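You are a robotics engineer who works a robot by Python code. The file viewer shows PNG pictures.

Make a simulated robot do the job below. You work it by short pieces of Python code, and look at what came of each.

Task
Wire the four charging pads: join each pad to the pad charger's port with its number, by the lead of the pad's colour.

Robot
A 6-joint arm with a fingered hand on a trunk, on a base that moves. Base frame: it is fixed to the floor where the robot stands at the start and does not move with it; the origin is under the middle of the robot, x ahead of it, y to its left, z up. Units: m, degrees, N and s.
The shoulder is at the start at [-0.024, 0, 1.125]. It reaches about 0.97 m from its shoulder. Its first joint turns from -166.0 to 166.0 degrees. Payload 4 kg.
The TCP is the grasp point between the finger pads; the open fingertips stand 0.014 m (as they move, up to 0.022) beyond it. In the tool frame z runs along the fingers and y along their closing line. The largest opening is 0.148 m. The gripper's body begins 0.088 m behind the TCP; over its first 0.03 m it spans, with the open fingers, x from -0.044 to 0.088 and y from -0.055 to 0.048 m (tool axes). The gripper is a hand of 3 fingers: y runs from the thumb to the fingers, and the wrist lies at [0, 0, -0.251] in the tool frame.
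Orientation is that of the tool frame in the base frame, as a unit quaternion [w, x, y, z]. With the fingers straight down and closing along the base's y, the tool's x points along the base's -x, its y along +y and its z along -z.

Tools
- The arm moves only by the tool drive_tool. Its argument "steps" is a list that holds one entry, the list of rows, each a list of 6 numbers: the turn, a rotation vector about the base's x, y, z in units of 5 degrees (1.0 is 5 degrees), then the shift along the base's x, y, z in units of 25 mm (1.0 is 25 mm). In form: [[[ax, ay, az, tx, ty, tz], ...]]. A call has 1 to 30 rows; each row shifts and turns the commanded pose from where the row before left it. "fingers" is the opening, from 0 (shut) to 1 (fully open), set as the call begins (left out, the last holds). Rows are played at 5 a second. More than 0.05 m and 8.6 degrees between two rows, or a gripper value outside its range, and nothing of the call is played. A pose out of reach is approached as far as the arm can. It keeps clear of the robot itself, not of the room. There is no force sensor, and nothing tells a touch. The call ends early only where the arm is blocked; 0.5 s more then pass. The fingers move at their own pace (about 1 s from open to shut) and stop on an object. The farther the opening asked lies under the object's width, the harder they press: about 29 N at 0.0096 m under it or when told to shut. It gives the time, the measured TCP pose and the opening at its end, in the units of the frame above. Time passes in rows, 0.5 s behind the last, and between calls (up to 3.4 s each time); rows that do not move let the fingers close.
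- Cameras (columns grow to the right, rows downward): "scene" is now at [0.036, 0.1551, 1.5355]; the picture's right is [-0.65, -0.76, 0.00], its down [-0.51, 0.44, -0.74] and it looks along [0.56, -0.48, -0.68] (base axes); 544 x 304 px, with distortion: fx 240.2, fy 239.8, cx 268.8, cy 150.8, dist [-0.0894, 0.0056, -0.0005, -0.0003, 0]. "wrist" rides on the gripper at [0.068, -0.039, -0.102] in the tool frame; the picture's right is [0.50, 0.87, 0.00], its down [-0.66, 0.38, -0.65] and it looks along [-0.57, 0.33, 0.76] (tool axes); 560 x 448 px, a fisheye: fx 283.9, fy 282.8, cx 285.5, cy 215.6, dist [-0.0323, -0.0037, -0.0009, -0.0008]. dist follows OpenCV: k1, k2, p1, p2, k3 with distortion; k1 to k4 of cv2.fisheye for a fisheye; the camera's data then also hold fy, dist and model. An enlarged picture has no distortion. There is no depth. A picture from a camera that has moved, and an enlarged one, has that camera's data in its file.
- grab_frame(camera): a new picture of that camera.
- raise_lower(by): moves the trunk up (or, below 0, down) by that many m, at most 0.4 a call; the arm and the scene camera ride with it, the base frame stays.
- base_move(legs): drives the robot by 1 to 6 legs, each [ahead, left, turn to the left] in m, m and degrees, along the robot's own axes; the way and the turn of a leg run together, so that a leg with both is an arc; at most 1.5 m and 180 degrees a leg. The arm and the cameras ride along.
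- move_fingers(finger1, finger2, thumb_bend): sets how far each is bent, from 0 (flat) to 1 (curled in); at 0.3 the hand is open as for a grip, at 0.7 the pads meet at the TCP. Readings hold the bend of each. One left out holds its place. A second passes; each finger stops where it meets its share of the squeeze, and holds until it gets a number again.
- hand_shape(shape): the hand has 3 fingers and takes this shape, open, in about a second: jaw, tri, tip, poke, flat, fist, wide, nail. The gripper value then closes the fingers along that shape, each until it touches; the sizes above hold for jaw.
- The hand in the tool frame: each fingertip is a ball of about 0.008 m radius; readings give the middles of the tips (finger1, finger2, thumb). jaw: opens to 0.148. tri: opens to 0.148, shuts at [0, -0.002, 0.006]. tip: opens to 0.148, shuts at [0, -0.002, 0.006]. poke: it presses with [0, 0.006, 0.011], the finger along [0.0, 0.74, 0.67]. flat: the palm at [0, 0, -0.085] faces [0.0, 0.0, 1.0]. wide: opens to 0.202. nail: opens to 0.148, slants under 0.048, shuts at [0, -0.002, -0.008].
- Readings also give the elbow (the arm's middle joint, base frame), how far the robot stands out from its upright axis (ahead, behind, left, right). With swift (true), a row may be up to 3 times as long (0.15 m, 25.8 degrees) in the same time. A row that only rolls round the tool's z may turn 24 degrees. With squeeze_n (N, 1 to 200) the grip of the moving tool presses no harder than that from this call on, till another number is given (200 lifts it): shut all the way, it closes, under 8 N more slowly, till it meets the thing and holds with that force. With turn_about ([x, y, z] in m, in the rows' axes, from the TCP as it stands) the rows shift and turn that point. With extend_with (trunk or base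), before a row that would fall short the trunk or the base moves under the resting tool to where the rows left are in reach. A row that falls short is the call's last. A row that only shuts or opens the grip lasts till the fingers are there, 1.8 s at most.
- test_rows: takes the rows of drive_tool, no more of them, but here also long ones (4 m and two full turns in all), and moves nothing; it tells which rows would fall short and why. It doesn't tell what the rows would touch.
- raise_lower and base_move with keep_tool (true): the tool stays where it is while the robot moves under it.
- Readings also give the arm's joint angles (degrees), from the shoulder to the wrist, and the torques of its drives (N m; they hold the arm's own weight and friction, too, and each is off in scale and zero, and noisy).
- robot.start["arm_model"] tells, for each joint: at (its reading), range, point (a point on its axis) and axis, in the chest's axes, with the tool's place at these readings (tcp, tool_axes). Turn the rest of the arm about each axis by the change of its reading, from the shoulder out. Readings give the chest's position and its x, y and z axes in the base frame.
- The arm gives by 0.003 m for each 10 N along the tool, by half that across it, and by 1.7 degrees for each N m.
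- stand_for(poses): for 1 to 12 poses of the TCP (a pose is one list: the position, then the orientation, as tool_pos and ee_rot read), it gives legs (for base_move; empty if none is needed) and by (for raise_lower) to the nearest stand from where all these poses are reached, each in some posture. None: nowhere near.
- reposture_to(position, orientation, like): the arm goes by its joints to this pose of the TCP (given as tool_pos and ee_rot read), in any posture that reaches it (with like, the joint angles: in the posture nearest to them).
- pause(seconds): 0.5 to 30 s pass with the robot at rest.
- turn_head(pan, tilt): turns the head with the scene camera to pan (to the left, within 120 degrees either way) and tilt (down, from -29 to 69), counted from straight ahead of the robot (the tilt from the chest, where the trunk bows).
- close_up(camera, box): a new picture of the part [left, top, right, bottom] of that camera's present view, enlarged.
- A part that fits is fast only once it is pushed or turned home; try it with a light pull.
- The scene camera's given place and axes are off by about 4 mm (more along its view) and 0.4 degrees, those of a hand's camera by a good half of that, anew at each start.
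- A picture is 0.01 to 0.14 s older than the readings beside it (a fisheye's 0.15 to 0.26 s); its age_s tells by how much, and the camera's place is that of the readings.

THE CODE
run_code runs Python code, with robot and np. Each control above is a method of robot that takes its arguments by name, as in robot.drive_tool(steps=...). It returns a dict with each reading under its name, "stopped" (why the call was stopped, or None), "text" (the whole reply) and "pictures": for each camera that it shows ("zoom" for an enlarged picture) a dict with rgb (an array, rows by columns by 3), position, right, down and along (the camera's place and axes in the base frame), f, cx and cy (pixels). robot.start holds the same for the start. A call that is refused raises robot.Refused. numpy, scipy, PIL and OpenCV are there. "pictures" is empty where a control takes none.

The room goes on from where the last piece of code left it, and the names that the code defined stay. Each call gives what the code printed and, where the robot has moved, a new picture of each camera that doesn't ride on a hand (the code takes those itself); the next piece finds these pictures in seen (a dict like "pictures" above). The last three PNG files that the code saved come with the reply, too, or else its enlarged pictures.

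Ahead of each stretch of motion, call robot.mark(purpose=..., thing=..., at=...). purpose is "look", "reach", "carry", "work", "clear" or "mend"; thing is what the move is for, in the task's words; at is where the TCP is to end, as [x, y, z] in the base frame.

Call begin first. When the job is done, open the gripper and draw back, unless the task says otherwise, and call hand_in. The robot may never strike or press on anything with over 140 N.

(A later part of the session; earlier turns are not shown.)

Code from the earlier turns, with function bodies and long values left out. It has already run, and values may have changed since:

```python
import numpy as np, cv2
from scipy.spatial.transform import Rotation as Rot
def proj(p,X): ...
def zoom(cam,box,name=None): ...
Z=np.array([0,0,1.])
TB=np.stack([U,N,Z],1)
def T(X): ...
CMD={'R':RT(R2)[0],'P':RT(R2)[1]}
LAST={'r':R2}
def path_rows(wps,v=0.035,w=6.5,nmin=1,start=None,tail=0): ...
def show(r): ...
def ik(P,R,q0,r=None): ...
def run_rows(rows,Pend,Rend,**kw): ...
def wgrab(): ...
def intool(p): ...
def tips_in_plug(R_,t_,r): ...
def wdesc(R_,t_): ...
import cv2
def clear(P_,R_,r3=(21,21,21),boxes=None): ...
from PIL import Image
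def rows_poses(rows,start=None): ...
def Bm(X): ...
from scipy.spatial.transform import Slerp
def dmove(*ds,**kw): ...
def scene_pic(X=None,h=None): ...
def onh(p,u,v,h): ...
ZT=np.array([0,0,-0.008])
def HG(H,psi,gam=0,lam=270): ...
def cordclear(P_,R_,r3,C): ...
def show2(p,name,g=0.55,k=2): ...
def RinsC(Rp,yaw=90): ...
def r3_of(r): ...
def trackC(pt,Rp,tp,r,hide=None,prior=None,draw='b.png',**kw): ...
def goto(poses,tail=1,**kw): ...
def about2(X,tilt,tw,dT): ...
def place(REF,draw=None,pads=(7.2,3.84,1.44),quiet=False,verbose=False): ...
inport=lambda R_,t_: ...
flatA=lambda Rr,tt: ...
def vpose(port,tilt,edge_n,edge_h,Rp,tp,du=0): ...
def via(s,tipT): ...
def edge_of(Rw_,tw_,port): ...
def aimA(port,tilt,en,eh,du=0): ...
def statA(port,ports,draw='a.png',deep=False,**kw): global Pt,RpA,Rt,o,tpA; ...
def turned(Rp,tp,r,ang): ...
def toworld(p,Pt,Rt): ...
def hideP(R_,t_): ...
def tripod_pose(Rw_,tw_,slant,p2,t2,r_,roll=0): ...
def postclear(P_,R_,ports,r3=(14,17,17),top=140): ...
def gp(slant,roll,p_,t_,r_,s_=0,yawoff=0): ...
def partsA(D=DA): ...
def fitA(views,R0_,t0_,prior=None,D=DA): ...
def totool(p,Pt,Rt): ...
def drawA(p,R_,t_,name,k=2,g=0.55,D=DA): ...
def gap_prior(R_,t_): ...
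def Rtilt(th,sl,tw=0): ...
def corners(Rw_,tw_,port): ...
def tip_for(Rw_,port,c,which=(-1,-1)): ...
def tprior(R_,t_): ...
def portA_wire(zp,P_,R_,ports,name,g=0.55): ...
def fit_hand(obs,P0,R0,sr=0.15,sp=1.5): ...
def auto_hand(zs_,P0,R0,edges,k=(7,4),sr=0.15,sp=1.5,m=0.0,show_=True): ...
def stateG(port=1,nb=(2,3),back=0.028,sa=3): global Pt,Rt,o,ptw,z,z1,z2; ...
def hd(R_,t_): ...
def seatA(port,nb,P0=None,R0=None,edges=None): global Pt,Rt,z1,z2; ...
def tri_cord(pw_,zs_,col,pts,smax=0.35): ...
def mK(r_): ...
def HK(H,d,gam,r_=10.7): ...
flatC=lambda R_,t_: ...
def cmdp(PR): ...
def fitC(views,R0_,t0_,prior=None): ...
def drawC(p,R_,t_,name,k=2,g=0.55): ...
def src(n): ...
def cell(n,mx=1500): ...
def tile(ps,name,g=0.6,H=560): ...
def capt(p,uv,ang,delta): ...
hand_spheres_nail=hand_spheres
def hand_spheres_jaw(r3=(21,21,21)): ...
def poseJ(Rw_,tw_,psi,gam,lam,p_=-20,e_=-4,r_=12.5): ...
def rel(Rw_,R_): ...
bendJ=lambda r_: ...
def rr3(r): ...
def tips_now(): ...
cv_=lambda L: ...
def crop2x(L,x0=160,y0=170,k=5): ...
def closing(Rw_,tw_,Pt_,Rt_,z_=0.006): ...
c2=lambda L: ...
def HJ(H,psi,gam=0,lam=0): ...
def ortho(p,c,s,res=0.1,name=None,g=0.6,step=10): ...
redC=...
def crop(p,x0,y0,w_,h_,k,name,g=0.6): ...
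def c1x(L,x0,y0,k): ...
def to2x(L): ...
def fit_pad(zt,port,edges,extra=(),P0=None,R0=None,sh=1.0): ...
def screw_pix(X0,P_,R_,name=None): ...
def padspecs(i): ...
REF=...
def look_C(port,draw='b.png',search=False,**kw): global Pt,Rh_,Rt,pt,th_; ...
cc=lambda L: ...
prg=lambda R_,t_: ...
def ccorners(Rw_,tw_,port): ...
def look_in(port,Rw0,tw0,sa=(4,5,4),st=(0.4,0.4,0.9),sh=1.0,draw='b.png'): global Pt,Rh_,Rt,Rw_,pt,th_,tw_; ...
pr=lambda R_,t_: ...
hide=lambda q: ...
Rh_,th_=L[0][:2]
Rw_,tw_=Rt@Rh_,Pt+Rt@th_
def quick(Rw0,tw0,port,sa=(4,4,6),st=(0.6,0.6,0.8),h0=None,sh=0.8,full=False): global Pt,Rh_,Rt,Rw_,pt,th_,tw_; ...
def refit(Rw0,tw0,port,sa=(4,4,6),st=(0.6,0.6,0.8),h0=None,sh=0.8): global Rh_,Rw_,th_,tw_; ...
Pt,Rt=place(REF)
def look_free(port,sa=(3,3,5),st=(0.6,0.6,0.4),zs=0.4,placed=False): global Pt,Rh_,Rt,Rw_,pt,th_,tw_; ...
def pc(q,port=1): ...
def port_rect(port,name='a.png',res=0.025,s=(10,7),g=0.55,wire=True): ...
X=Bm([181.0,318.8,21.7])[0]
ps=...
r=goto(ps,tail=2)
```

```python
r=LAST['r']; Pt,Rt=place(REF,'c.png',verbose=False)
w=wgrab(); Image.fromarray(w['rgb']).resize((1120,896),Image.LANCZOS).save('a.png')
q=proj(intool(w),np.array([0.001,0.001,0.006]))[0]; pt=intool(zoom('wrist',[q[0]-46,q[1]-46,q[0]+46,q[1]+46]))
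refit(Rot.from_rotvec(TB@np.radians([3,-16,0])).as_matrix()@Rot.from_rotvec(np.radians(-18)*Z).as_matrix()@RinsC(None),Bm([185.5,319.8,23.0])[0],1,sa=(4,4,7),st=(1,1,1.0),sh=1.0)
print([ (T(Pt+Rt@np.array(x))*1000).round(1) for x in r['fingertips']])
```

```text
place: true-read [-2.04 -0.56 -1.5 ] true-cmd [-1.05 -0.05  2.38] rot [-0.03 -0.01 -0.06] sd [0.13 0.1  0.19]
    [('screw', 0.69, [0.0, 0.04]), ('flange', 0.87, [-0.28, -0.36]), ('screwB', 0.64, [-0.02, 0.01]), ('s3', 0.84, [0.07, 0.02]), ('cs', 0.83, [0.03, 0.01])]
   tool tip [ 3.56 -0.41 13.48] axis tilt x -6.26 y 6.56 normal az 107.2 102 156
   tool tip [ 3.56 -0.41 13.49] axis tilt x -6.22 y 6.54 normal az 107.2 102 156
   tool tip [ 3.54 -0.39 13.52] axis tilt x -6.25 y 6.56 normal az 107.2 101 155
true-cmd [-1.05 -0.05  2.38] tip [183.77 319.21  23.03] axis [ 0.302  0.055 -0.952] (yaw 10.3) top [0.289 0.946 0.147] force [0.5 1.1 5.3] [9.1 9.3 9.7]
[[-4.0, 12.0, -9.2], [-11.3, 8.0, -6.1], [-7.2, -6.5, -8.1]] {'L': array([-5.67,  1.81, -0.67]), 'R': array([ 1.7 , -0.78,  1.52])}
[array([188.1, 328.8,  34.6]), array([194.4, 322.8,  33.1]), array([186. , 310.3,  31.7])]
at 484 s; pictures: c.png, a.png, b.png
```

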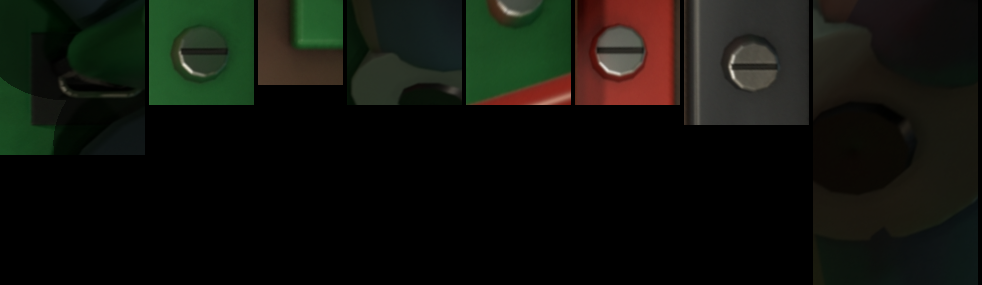

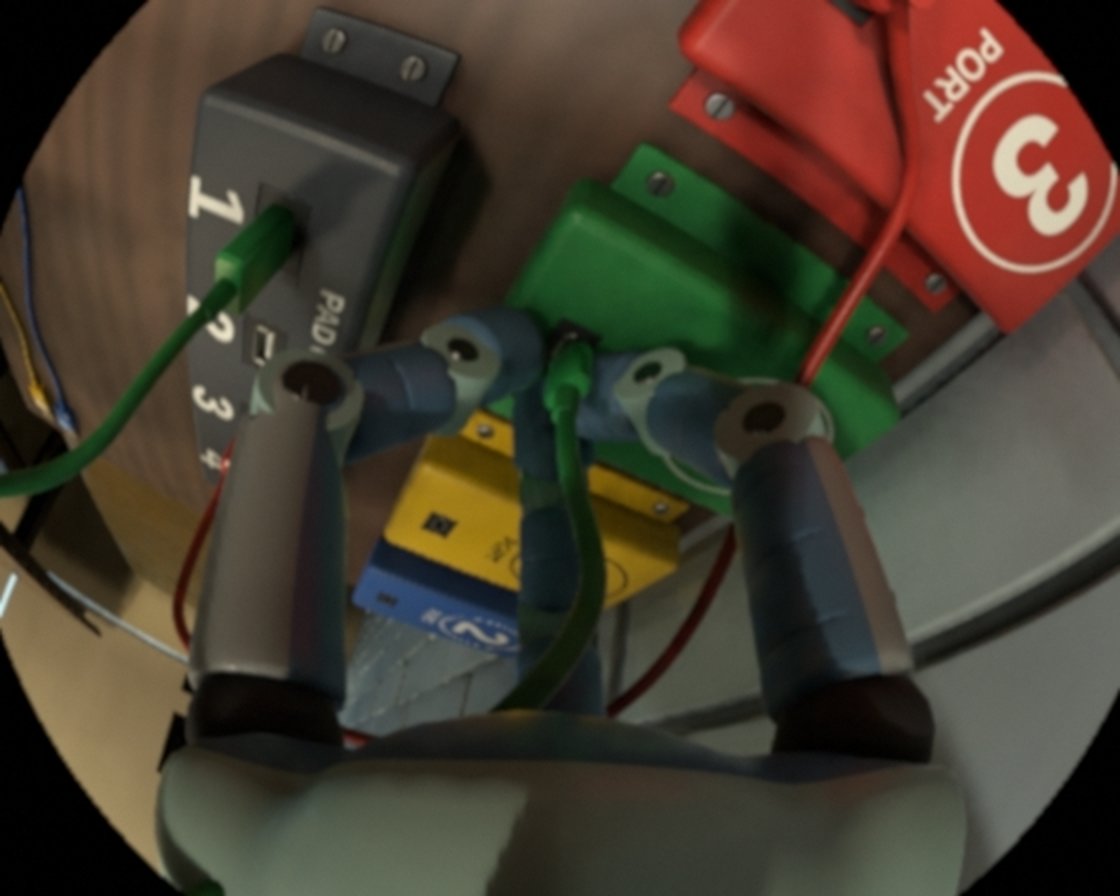

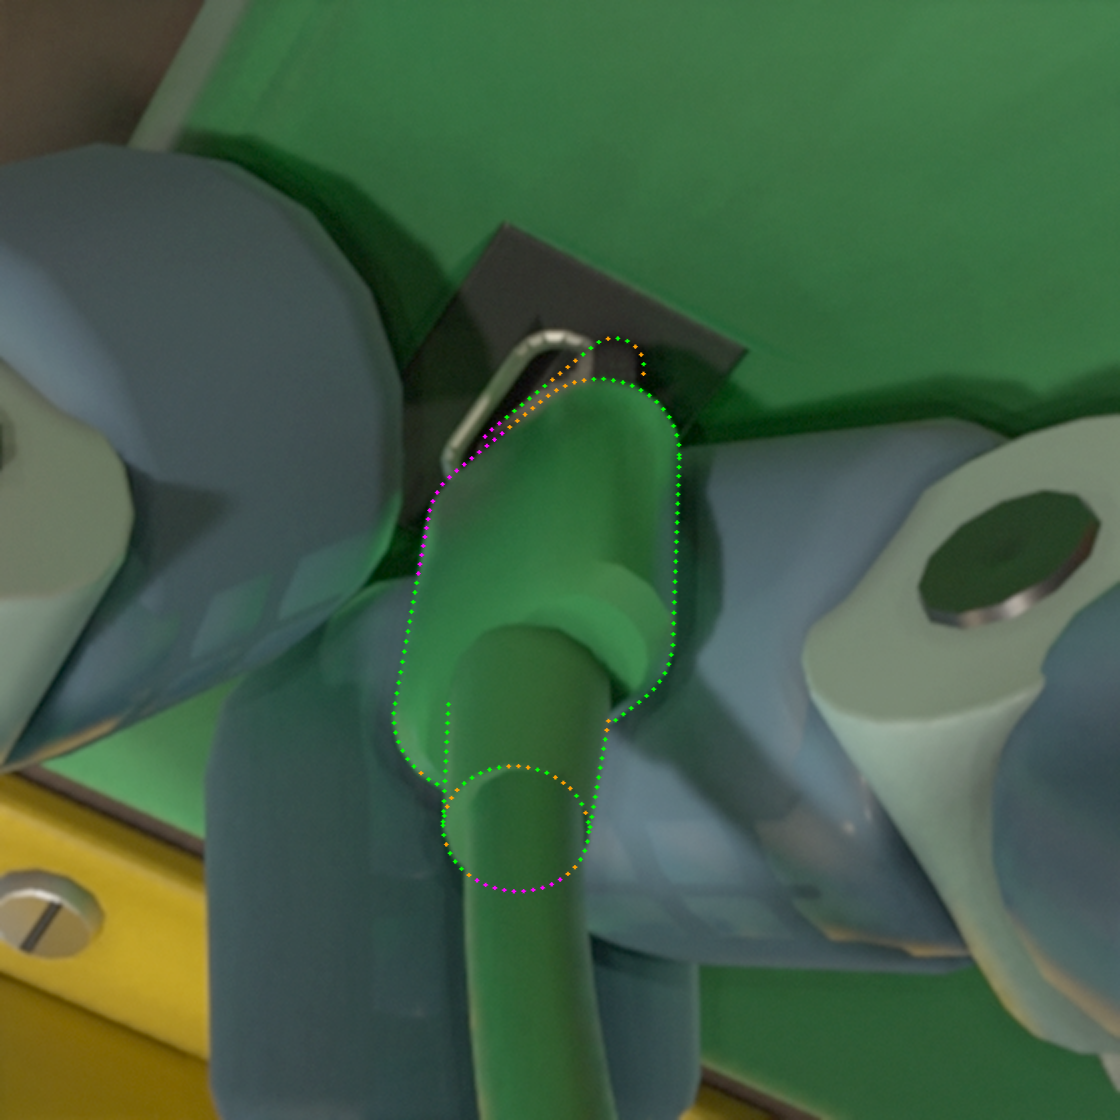

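```python
robot.mark(purpose='mend',thing="green lead's small plug: grip it higher, the fingertips met the pad",at=[float(x) for x in CMD['P']+TB@np.array([-0.003,0.002,0.004])])
r=robot.move_fingers(thumb_bend=bendJ(21)); LAST['r']=r; show(r)
r=dmove([0,0.8,1.5],[0,1.2,2.0],[0,1.0,1.5],tail=2)
Rs0,ts0=Rw_.copy(),tw_.copy()
quick(Rs0,ts0,1,sa=(3,3,5),st=(0.8,0.8,0.8),sh=0.7)
w=wgrab(); Image.fromarray(w['rgb']).resize((1120,896),Image.LANCZOS).save('a.png')
```

```text
t 485.1 tcp(T) [186.8223 321.1247  37.5   ] err mm(T) [1.1269 0.7588 2.9808] rot err [ 0.1588 -0.0846 -0.2164] stopped None
 bend [0.73, 0.7, 0.63] tips [[-0.0015, 0.0073, 0.0025], [-0.0092, 0.001, 0.0052], [0.0002, -0.0208, 0.0061]] 
 q [-8.0, 70.3, 0.0, 32.8, -12.1, 74.5, 13.3] tau [0.42, -23.86, 0.51, -5.15, 0.16, -0.14, -0.09]
t 486.2 tcp(T) [185.7192 325.0748  38.6   ] err mm(T) [ 0.0239  1.7089 -0.9192] rot err [-0.0137  0.0602 -0.3045] stopped None
 bend [0.73, 0.69, 0.63] tips [[-0.0015, 0.0073, 0.0025], [-0.0088, 0.002, 0.0058], [0.0002, -0.0208, 0.0061]] 
 q [-8.0, 71.4, 0.0, 30.0, -11.8, 76.3, 12.8] tau [0.9, -27.73, 0.92, -6.5, -0.26, -0.18, -0.11]
   tool tip [ 1.41 -3.77 16.94] axis tilt x -13.52 y 9.09 normal az 102.9 45 134
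   tool tip [ 2.39 -4.87 16.68] axis tilt x -12.95 y -3.57 normal az 94.8 51 154
   tool tip [ 1.96 -3.96 16.4 ] axis tilt x -13.22 y 9.04 normal az 101.8 41 134
true-cmd [-2.13  0.08  0.06] tip [185.36 318.67  22.93] axis [ 0.421  0.094 -0.902] (yaw 12.6) top [0.203 0.96  0.194] force [-0.2 -0.7 -1.1] [ 7.5  9.  20.8]
[[-2.6, 14.2, -11.4], [-10.3, 10.1, -7.4], [-7.6, -13.7, -12.8]] {'L': array([-3.97,  1.05, -1.23]), 'R': array([ 3.2 , -1.11,  1.89])}
at 486 s; pictures: scene, b.png, a.png
```

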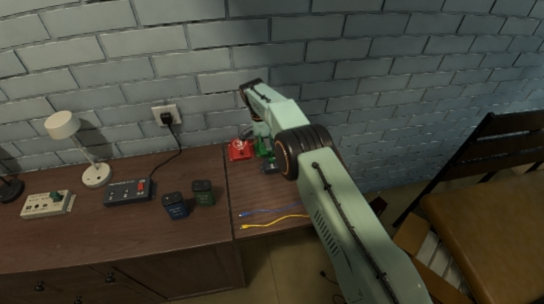

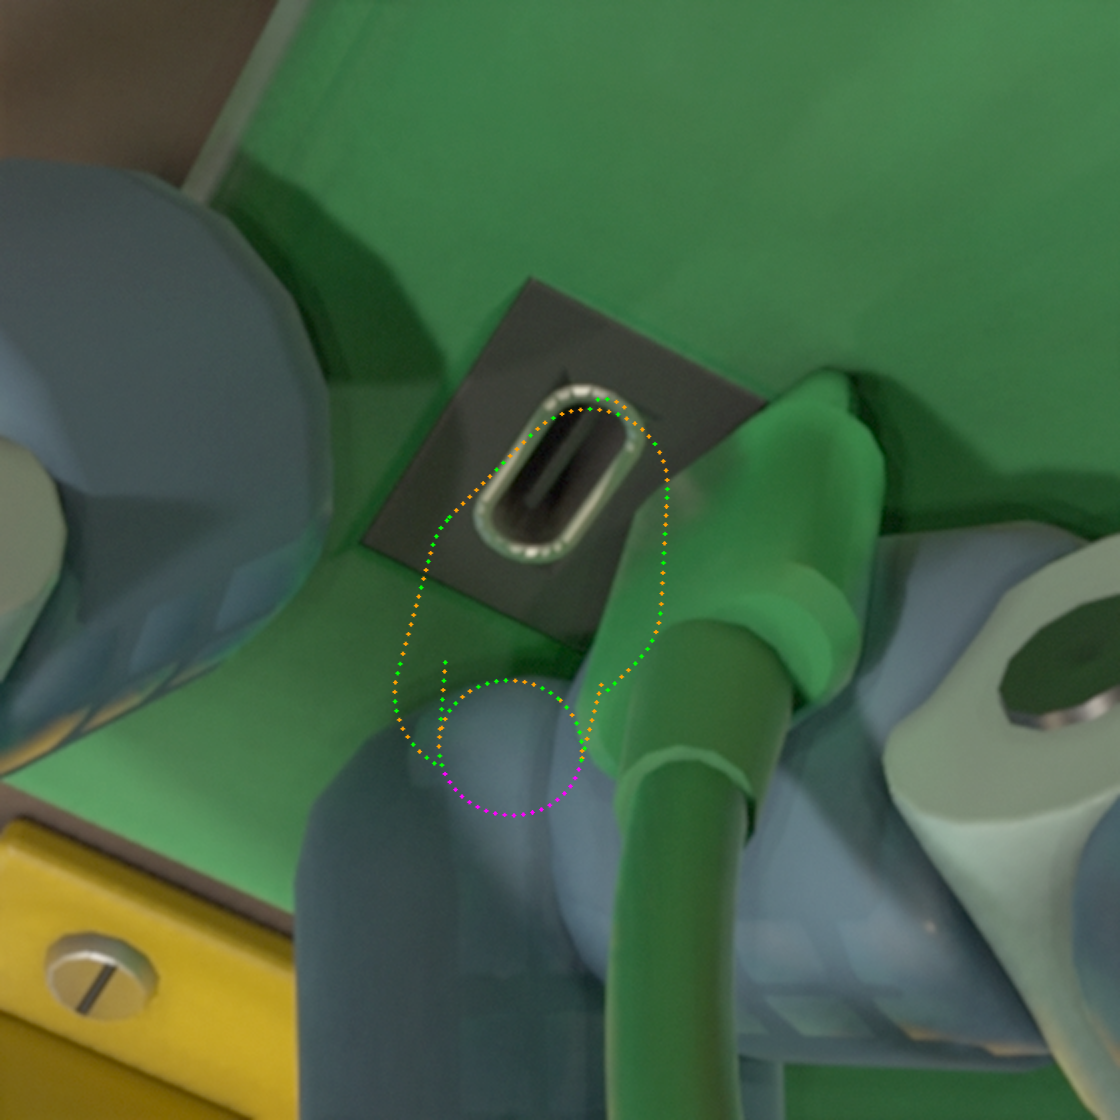

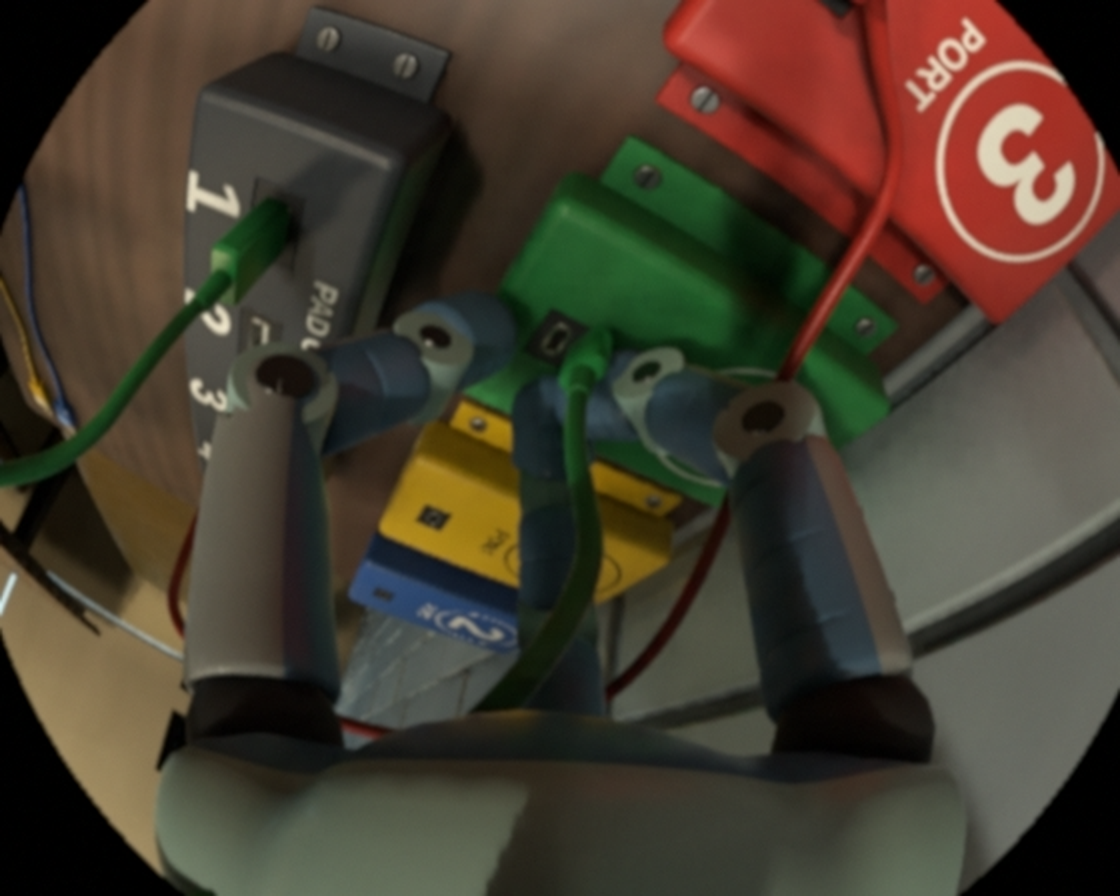

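```python
X0=onh(toworld(pt,Pt,Rt),835/2,385/2,22.8); print(T(X0)*1000)
refit(Rot.from_rotvec(TB@np.radians([4,-18,0])).as_matrix()@Rot.from_rotvec(np.radians(-20)*Z).as_matrix()@RinsC(None),X0+TB@np.array([3,-1,1.0])/1000,1,sa=(4,4,7),st=(1,1,1.0),sh=0.7)
print([ (T(Pt+Rt@np.array(x))*1000).round(1) for x in r['fingertips']])
s=scene_pic(); q=proj(s,Bm([186,318,80]))[0]; zs=zoom('scene',[q[0]-55,q[1]-50,q[0]+45,q[1]+35]); show2(zs,'c.png',0.7)
```

```text
[174.7193 326.0236  22.8   ]
   tool tip [ 8.6   2.37 14.53] axis tilt x -5.52 y 10.96 normal az 109.4 112 158
   tool tip [ 8.61  2.37 14.52] axis tilt x -5.52 y 10.96 normal az 109.4 112 158
   tool tip [ 8.61  2.37 14.52] axis tilt x -5.52 y 10.96 normal az 109.4 112 158
true-cmd [-2.13  0.08  0.06] tip [178.03 325.09  23.53] axis [ 0.29   0.128 -0.948] (yaw 23.7) top [0.306 0.927 0.218] force [-0.2 -0.7 -1.1] [ 7.5  9.  20.8]
[[-8.2, 10.4, -9.8], [-16.7, 7.1, -6.9], [-16.0, -16.9, -11.8]] {'L': array([-11.4 ,   7.82,  -0.01]), 'R': array([-4.04,  4.95,  1.86])}
[array([185.8, 330.5,  37. ]), array([193.4, 324.9,  35.5]), array([183.9, 302.3,  34.7])]
at 486 s; pictures: b.png, c.png
```

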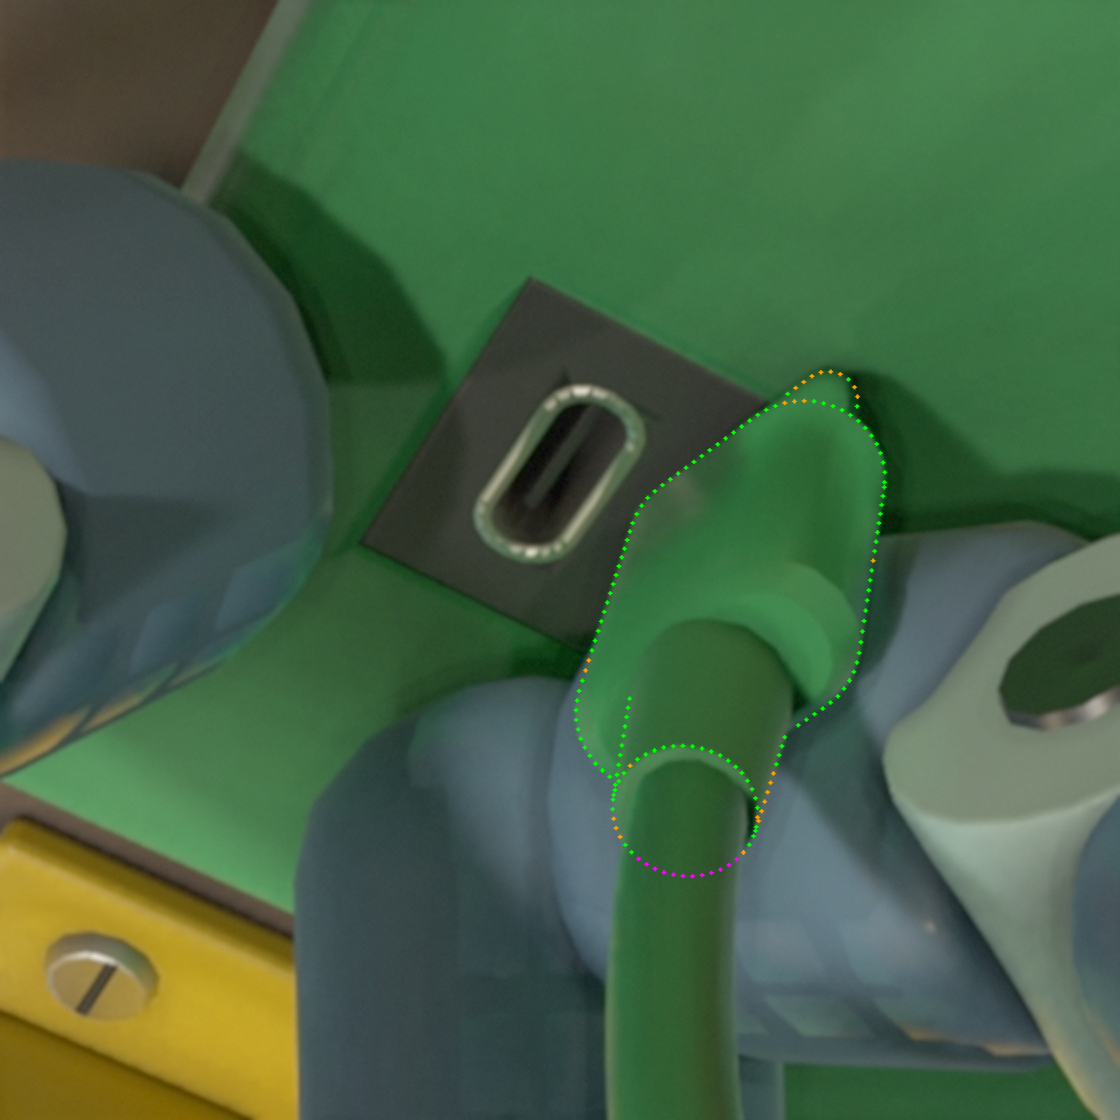

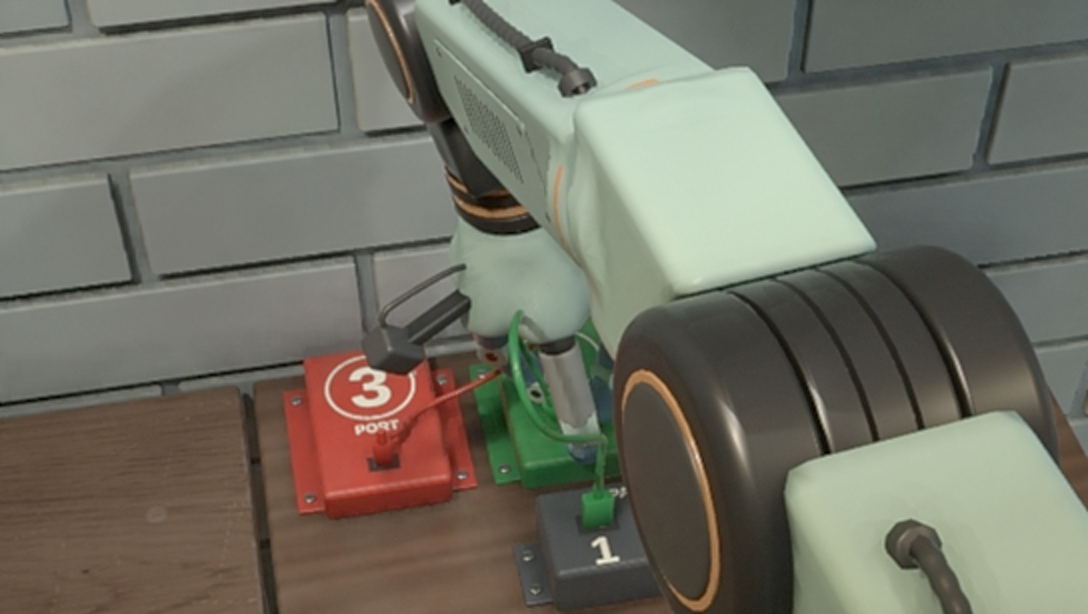

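```python
Image.fromarray(cv2.resize((255*(pt['rgb']/255.)**0.6).astype(np.uint8),None,fx=2,fy=2,interpolation=cv2.INTER_CUBIC)).save('a.png')
im=np.array(Image.open('a.png')); oc=np.array(pt['position'])
for x,col in zip(r['fingertips'],((255,0,0),(0,255,255),(255,255,0))):
    x=np.array(x); d=(x-oc)/np.linalg.norm(x-oc); a=np.cross(d,[0,0,1.]); a/=np.linalg.norm(a); b=np.cross(d,a); an=np.linspace(0,2*np.pi,60)
    q=to2x(proj(pt,x+0.008*(np.outer(np.cos(an),a)+np.outer(np.sin(an),b)))); cv2.polylines(im,[q.astype(np.int32)],True,col,1,cv2.LINE_AA)
Image.fromarray(im).save('a.png')
g=robot.grab_frame(camera='wrist'); print({k:g[k] for k in g if k not in('pictures','text')})
```

```text
{'stopped': None, 'taken': ''}
at 486 s; pictures: a.png
```

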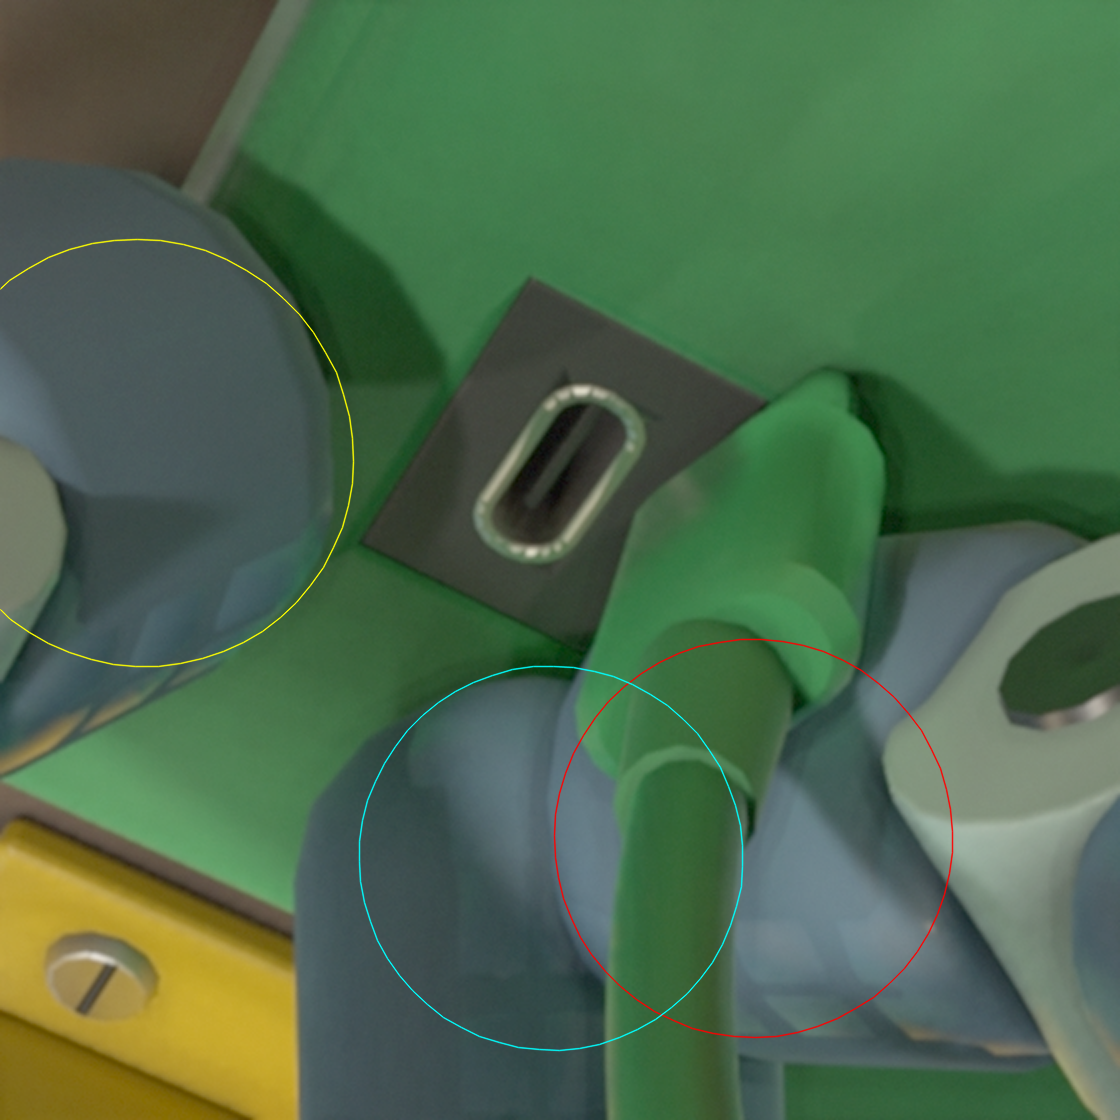

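```python
Rs0,ts0=Rw_.copy(),tw_.copy()
def look_world(Rw0,tw0,port=1,sa=(3,3,5),st=(1.5,1.5,0.6),sh=0.7,hb=46):
    global Pt,Rt,pt,Rh_,th_,Rw_,tw_
    r=LAST['r']; Pt,Rt=place(REF,quiet=True); Rp0=Rt.T@Rw0; tp0=Rt.T@(tw0-Pt); h0=T(tw0)[2]*1000
    q=proj(intool(wgrab()),tp0-Rp0[:,2]*0.014)[0]; pt=intool(zoom('wrist',[q[0]-hb,q[1]-hb,q[0]+hb,q[1]+hb]))
    pr=lambda R_,t_:[((T(Pt+Rt@t_)[2]*1000)-h0)/sh]
    y0=proj(pt,tp0-Rp0[:,2]*0.0245)[0,1]+80; hide=lambda q:q[:,1]>y0
    L=trackC(pt,Rp0,tp0,r,hide,pr,'b.png',sa=sa,st=st,n=8000,keep=8); Rh_,th_=L[0][:2]; Rw_,tw_=Rt@Rh_,Pt+Rt@th_
    print('true-cmd',((Pt-CMD['P'])@TB*1000).round(2),wdesc(Rw_,tw_),rr3(r)); print(tips_in_plug(Rh_,th_,r).round(1).tolist())
r=dmove([0.6,0.7,-0.2],[0.6,0.8,-0.2],[0.6,0.7,-0.1],tail=3)
look_world(Rs0,ts0)
```

```text
t 487.5 tcp(T) [187.9291 327.4235  38.    ] err mm(T) [ 0.4337  1.8576 -1.0192] rot err [ 0.2496 -0.1536 -0.2056] stopped None
 bend [0.73, 0.69, 0.63] tips [[-0.0015, 0.0073, 0.0025], [-0.0088, 0.002, 0.0058], [0.0002, -0.0208, 0.0061]] 
 q [-7.8, 72.5, 0.0, 27.6, -11.8, 77.4, 12.3] tau [1.02, -27.13, 0.3, -6.36, -0.17, -0.11, -0.04]
   tool tip [12.69  1.31 13.77] axis tilt x -2.85 y 8.79 normal az 107.6 108 153
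   tool tip [12.69  1.31 13.75] axis tilt x -2.88 y 8.80 normal az 107.5 107 152
   tool tip [12.46  1.48 13.94] axis tilt x -3.07 y 8.98 normal az 108.0 106 155
true-cmd [-1.33  0.72  0.77] tip [176.49 327.04  23.71] axis [ 0.248  0.093 -0.964] (yaw 20.6) top [0.289 0.943 0.166] [ 7.5  9.  20.8]
[[-11.7, 11.7, -9.5], [-20.3, 8.3, -6.7], [-18.6, -15.8, -10.3]]
at 488 s; pictures: scene, b.png
```

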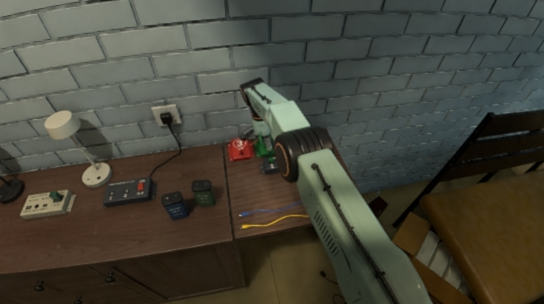

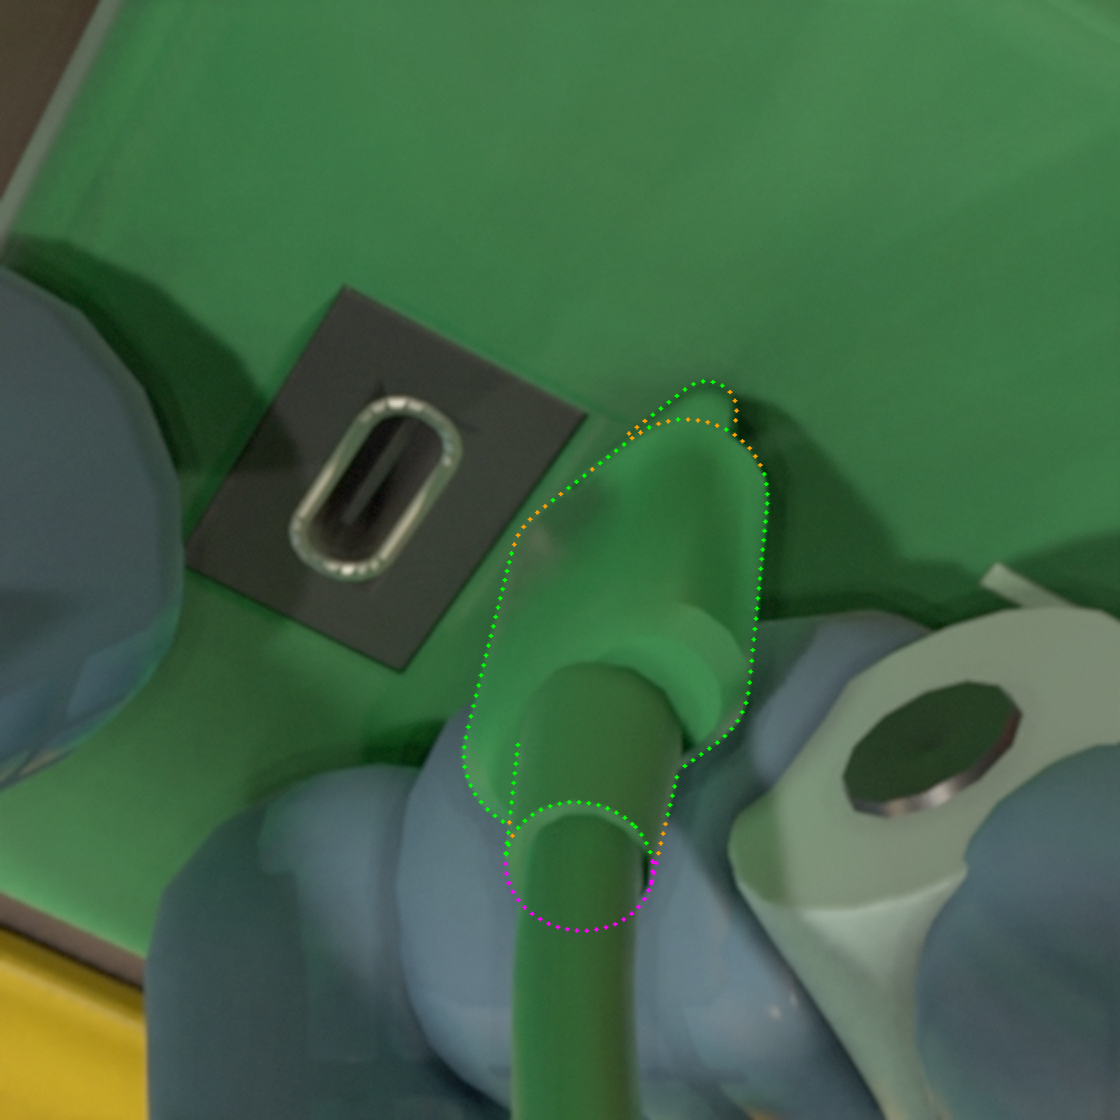

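```python
print((tips_now()*1000).round(1))
hand_spheres=hand_spheres_nail
Rs0,ts0=Rw_.copy(),tw_.copy()
def boxdist(Xw,Rw0,tw0):
    Y=(Xw-tw0)@Rw0*1000
    d1=np.linalg.norm(np.maximum(0,np.abs(Y-[0,0,-16])-[5.5,3.06,8.5]),axis=1); d2=np.linalg.norm(np.maximum(0,np.abs(Y-[0,0,-3.75])-[4.06,1.19,3.75]),axis=1)
    return np.minimum(d1,d2)
def plugclr(P_,R_,r3,Rw0,tw0):
    X,rad=hand_spheres(r3); d=boxdist(P_+X/1000@R_.T,Rw0,tw0)-rad; return [round(float(d[i*19:(i+1)*19].min()),1) for i in range(3)]
OFFV=TB@np.array([-1.0,0.3,0.8])/1000
drift=TB@np.array([-1.5,2.5,0])/1000
Hc=T(ts0+drift-Rs0[:,2]*0.0205)*1000; print(Hc)
P1=CMD['P']+TB@np.array([3.0,5.5,0.5])/1000; R1=CMD['R']
g=HG(Hc,135,12.5,197); g=(g[0]-OFFV,g[1]); print(g[1][:,2]@TB,ik(*g,r['joint angles']),ik(P1,R1,r['joint angles']))
sl=Slerp([0,1],Rot.from_matrix([R1,g[1]])); H1=T(P1+R1@ZT)*1000; Hg=T(g[0]+g[1]@ZT)*1000
def mixp(s,H): R_=sl(s).as_matrix(); return Bm(H)[0]-R_@ZT,R_
wps=[mixp(0.25,H1+[-3,0.5,0]),mixp(0.75,[Hg[0]+3,H1[1]-1.0,Hg[2]+1.5]),g]
rows=path_rows(wps,v=0.006,w=6.5,start=(P1,R1),tail=2); 
sv=dict(CMD); CMD['P'],CMD['R']=P1,R1
for P_,R_ in rows_poses(rows): P_=P_+OFFV; print((T(P_+R_@ZT)*1000).round(1),plugclr(P_,R_,(21,21,21),Rs0,ts0+drift*0.6),clear(P_,R_,(21,21,21)),cordclear(P_,R_,(21,21,21),redC),postclear(P_,R_,[1],(21,21,21),110))
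CMD.update(sv)
```

```text
[[ -1.8   8.1   2.8]
 [ -9.8   3.1   6.8]
 [ -0.6 -19.9   6.8]]
[169.8949 327.6207  43.4769]
[ 0.207   0.0633 -0.9763] (array([ -9.7,  63.9,   0. ,  46.7, -15.7,  61.1,  31.9]), 0.0) (array([ -7.6,  74.9,   0. ,  22.5, -11.7,  80.1,  11.3]), 0.0)
[186.1 332.1  48.1] [4.1, 23.2, 6.6] {'pad1': (13.1, 0), 'table': 35.7} (-8.8, 31) {1: (27, 14)}
[181.3 331.8  47.2] [4.6, 18.8, 3.2] {'pad1': (12.6, 0), 'table': 35.2} (-8.6, 31) {1: (24, 15)}
[175.8 331.   45.7] [6.1, 13.3, 3.1] {'pad1': (11.6, 0), 'table': 34.2} (-3.2, 31) {1: (22, 18)}
[171.5 329.3  44.3] [7.3, 8.2, 6.3] {'charger': (14.7, 43), 'pad1': (10.6, 0), 'table': 33.2} (3.2, 31) {1: (22, 22)}
[169.9 327.6  43.5] [7.2, 5.9, 8.5] {'charger': (12.5, 43), 'pad1': (9.9, 38), 'table': 32.5} (5.2, 5) {1: (22, 24)}
[169.9 327.6  43.5] [7.2, 5.9, 8.5] {'charger': (12.5, 43), 'pad1': (9.9, 38), 'table': 32.5} (5.2, 5) {1: (22, 24)}
[169.9 327.6  43.5] [7.2, 5.9, 8.5] {'charger': (12.5, 43), 'pad1': (9.9, 38), 'table': 32.5} (5.2, 5) {1: (22, 24)}
at 488 s; pictures: scene
```

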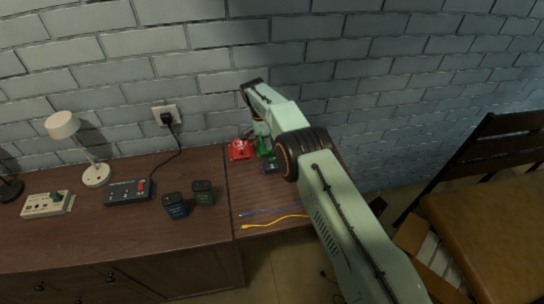

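```python
robot.mark(purpose='mend',thing="green lead's small plug: grip it higher",at=[float(x) for x in g[0]])
r=run_rows([[0,0,0]+[float(x) for x in (P1-CMD['P'])/0.025]],P1,R1)
r=run_rows([[0.]*6]+rows[:-1],*g,fingers=0.18,squeeze_n=200)
w=wgrab(); Image.fromarray(w['rgb']).resize((1120,896),Image.LANCZOS).save('a.png')
look_world(Rs0,ts0+drift,st=(2.5,2.5,0.6))
```

```text
t 488.1 tcp(T) [191.4826 332.9019  39.4   ] err mm(T) [ 0.9873  1.8359 -0.1192] rot err [ 0.2278  0.0062 -0.2124] stopped None
 bend [0.73, 0.69, 0.63] tips [[-0.0015, 0.0073, 0.0025], [-0.0088, 0.002, 0.0058], [0.0002, -0.0208, 0.0061]] 
 q [-7.5, 76.1, 0.0, 19.9, -11.6, 81.4, 11.2] tau [1.04, -26.88, 0.45, -6.83, -0.23, -0.15, -0.12]
t 489.8 tcp(T) [172.1251 329.1796  32.6   ] err mm(T) [-0.4257  1.3527 -2.2666] rot err [-0.0372 -0.0058  0.0267] stopped None
 bend [0.68, 0.68, 0.56] tips [[0.0181, 0.0103, -0.0076], [-0.0185, 0.0099, -0.0083], [0.0001, -0.0228, -0.0081]] 
 q [-9.7, 64.3, 0.0, 46.2, -15.7, 61.3, 31.8] tau [1.21, -27.18, 0.33, -7.14, -0.16, -0.12, -0.13]
   tool tip [-4.62  4.53 13.07] axis tilt x -3.86 y 6.82 normal az 85.6 64 158
   tool tip [-4.59  4.5  13.02] axis tilt x -3.88 y 6.78 normal az 85.5 59 157
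   tool tip [-4.53  4.49 13.02] axis tilt x -3.45 y 6.61 normal az 85.9 54 155
true-cmd [-1.98  0.65 -0.15] tip [178.8  332.43  23.34] axis [ 0.301  0.156 -0.941] (yaw 27.4) top [0.144 0.968 0.207] [20.8 21.  22.8]
[[20.6, 9.8, -21.3], [-15.8, 6.7, -19.6], [4.9, -24.3, -24.5]]
at 490 s; pictures: scene, a.png, b.png
```

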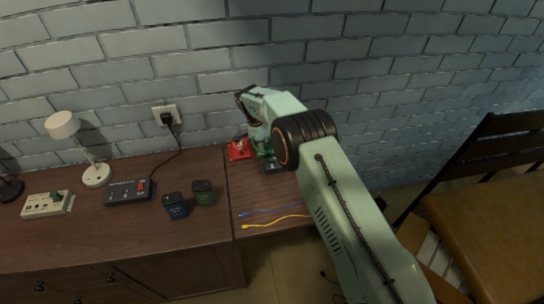

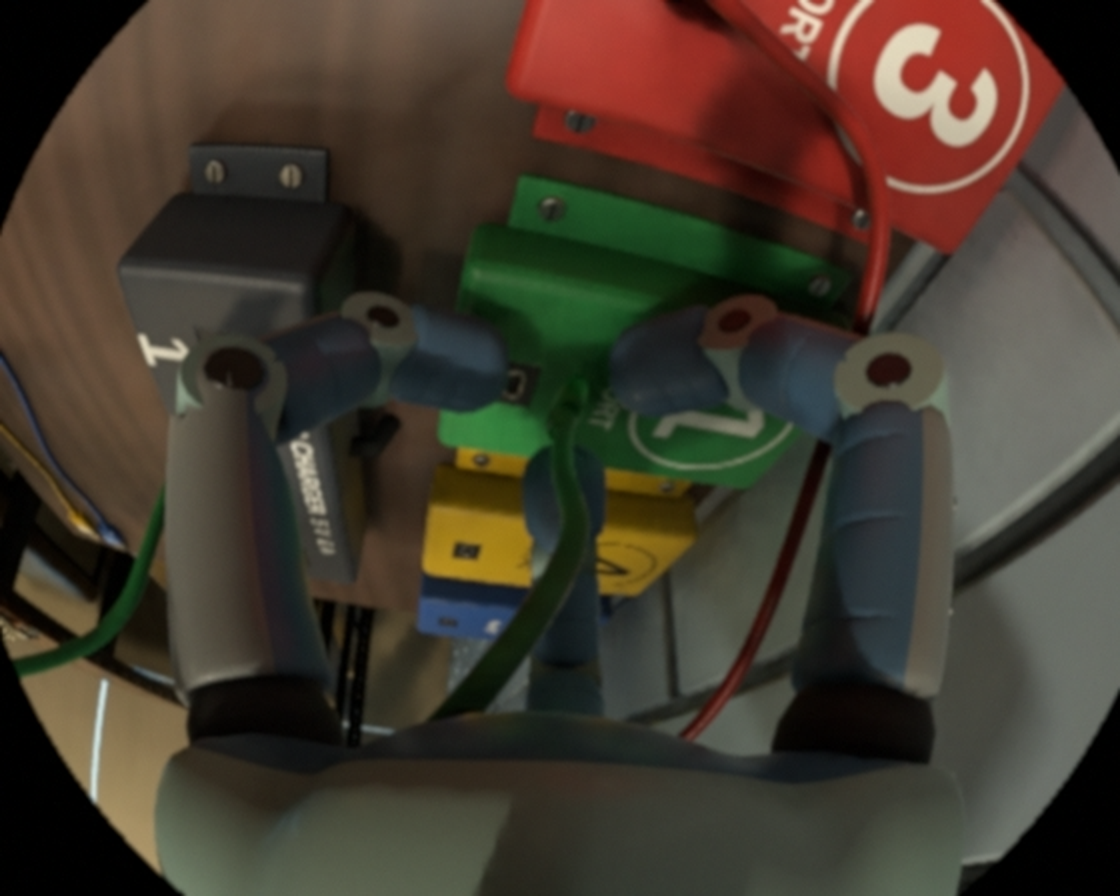

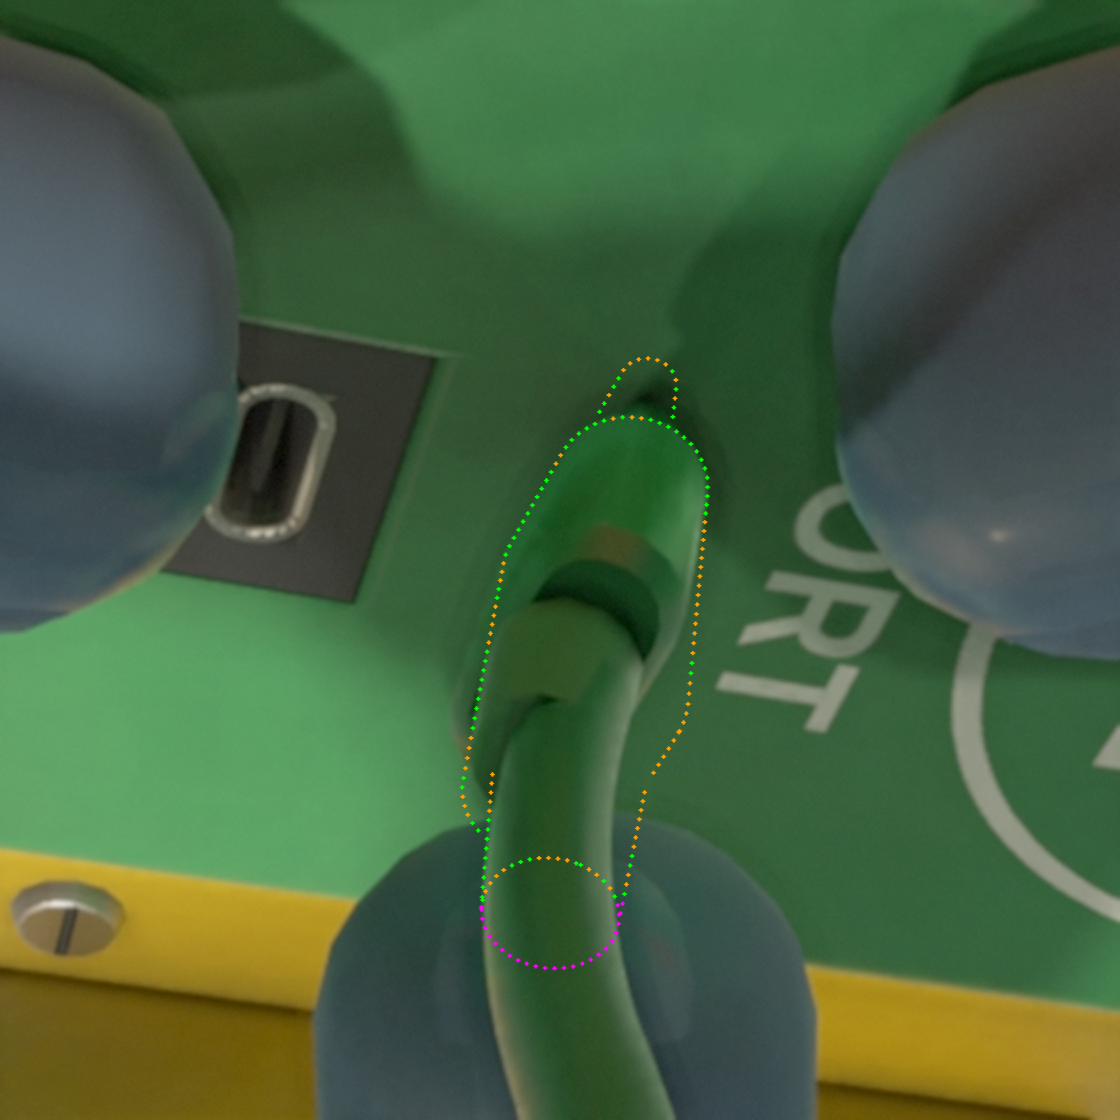

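```python
X0=onh(toworld(pt,Pt,Rt),648/2,405/2,22.8); print(T(X0)*1000)
refit(Rot.from_rotvec(TB@np.radians([11,-29,0])).as_matrix()@Rot.from_rotvec(np.radians(-12)*Z).as_matrix()@RinsC(None),X0+TB@np.array([3,-0.5,1.8])/1000,1,sa=(4,4,7),st=(1,1,1.0),sh=0.7)
print('p=-20',(T(tw_-Rw_[:,2]*0.020)*1000).round(1),'H',(T(Pt+Rt@ZT)*1000).round(1),'in tool',((th_-Rh_[:,2]*0.020)*1000).round(1))
```

```text
[177.1937 333.351   22.8   ]
   tool tip [-6.63  5.64 12.66] axis tilt x -15.45 y 14.14 normal az 86.7 93 134
   tool tip [-6.69  5.65 12.73] axis tilt x -15.52 y 14.01 normal az 86.4 84 150
   tool tip [-7.93  6.12 12.72] axis tilt x -22.34 y 16.35 normal az 86.2 72 125
true-cmd [-1.98  0.65 -0.15] tip [180.89 332.94  24.25] axis [ 0.508  0.222 -0.832] (yaw 23.6) top [0.133 0.935 0.33 ] force [-0.3 -0.8 -1.9] [20.8 21.  22.8]
[[18.4, 10.7, -24.3], [-17.1, 8.5, -15.3], [0.5, -22.3, -28.1]] {'L': array([-8.31, 15.37, -0.16]), 'R': array([-1.4 , 13.12,  3.46])}
p=-20 [170.7 328.5  40.9] H [168.9 328.   42.5] in tool [-1.3  0.8 -6. ]
at 490 s; pictures: b.png
```

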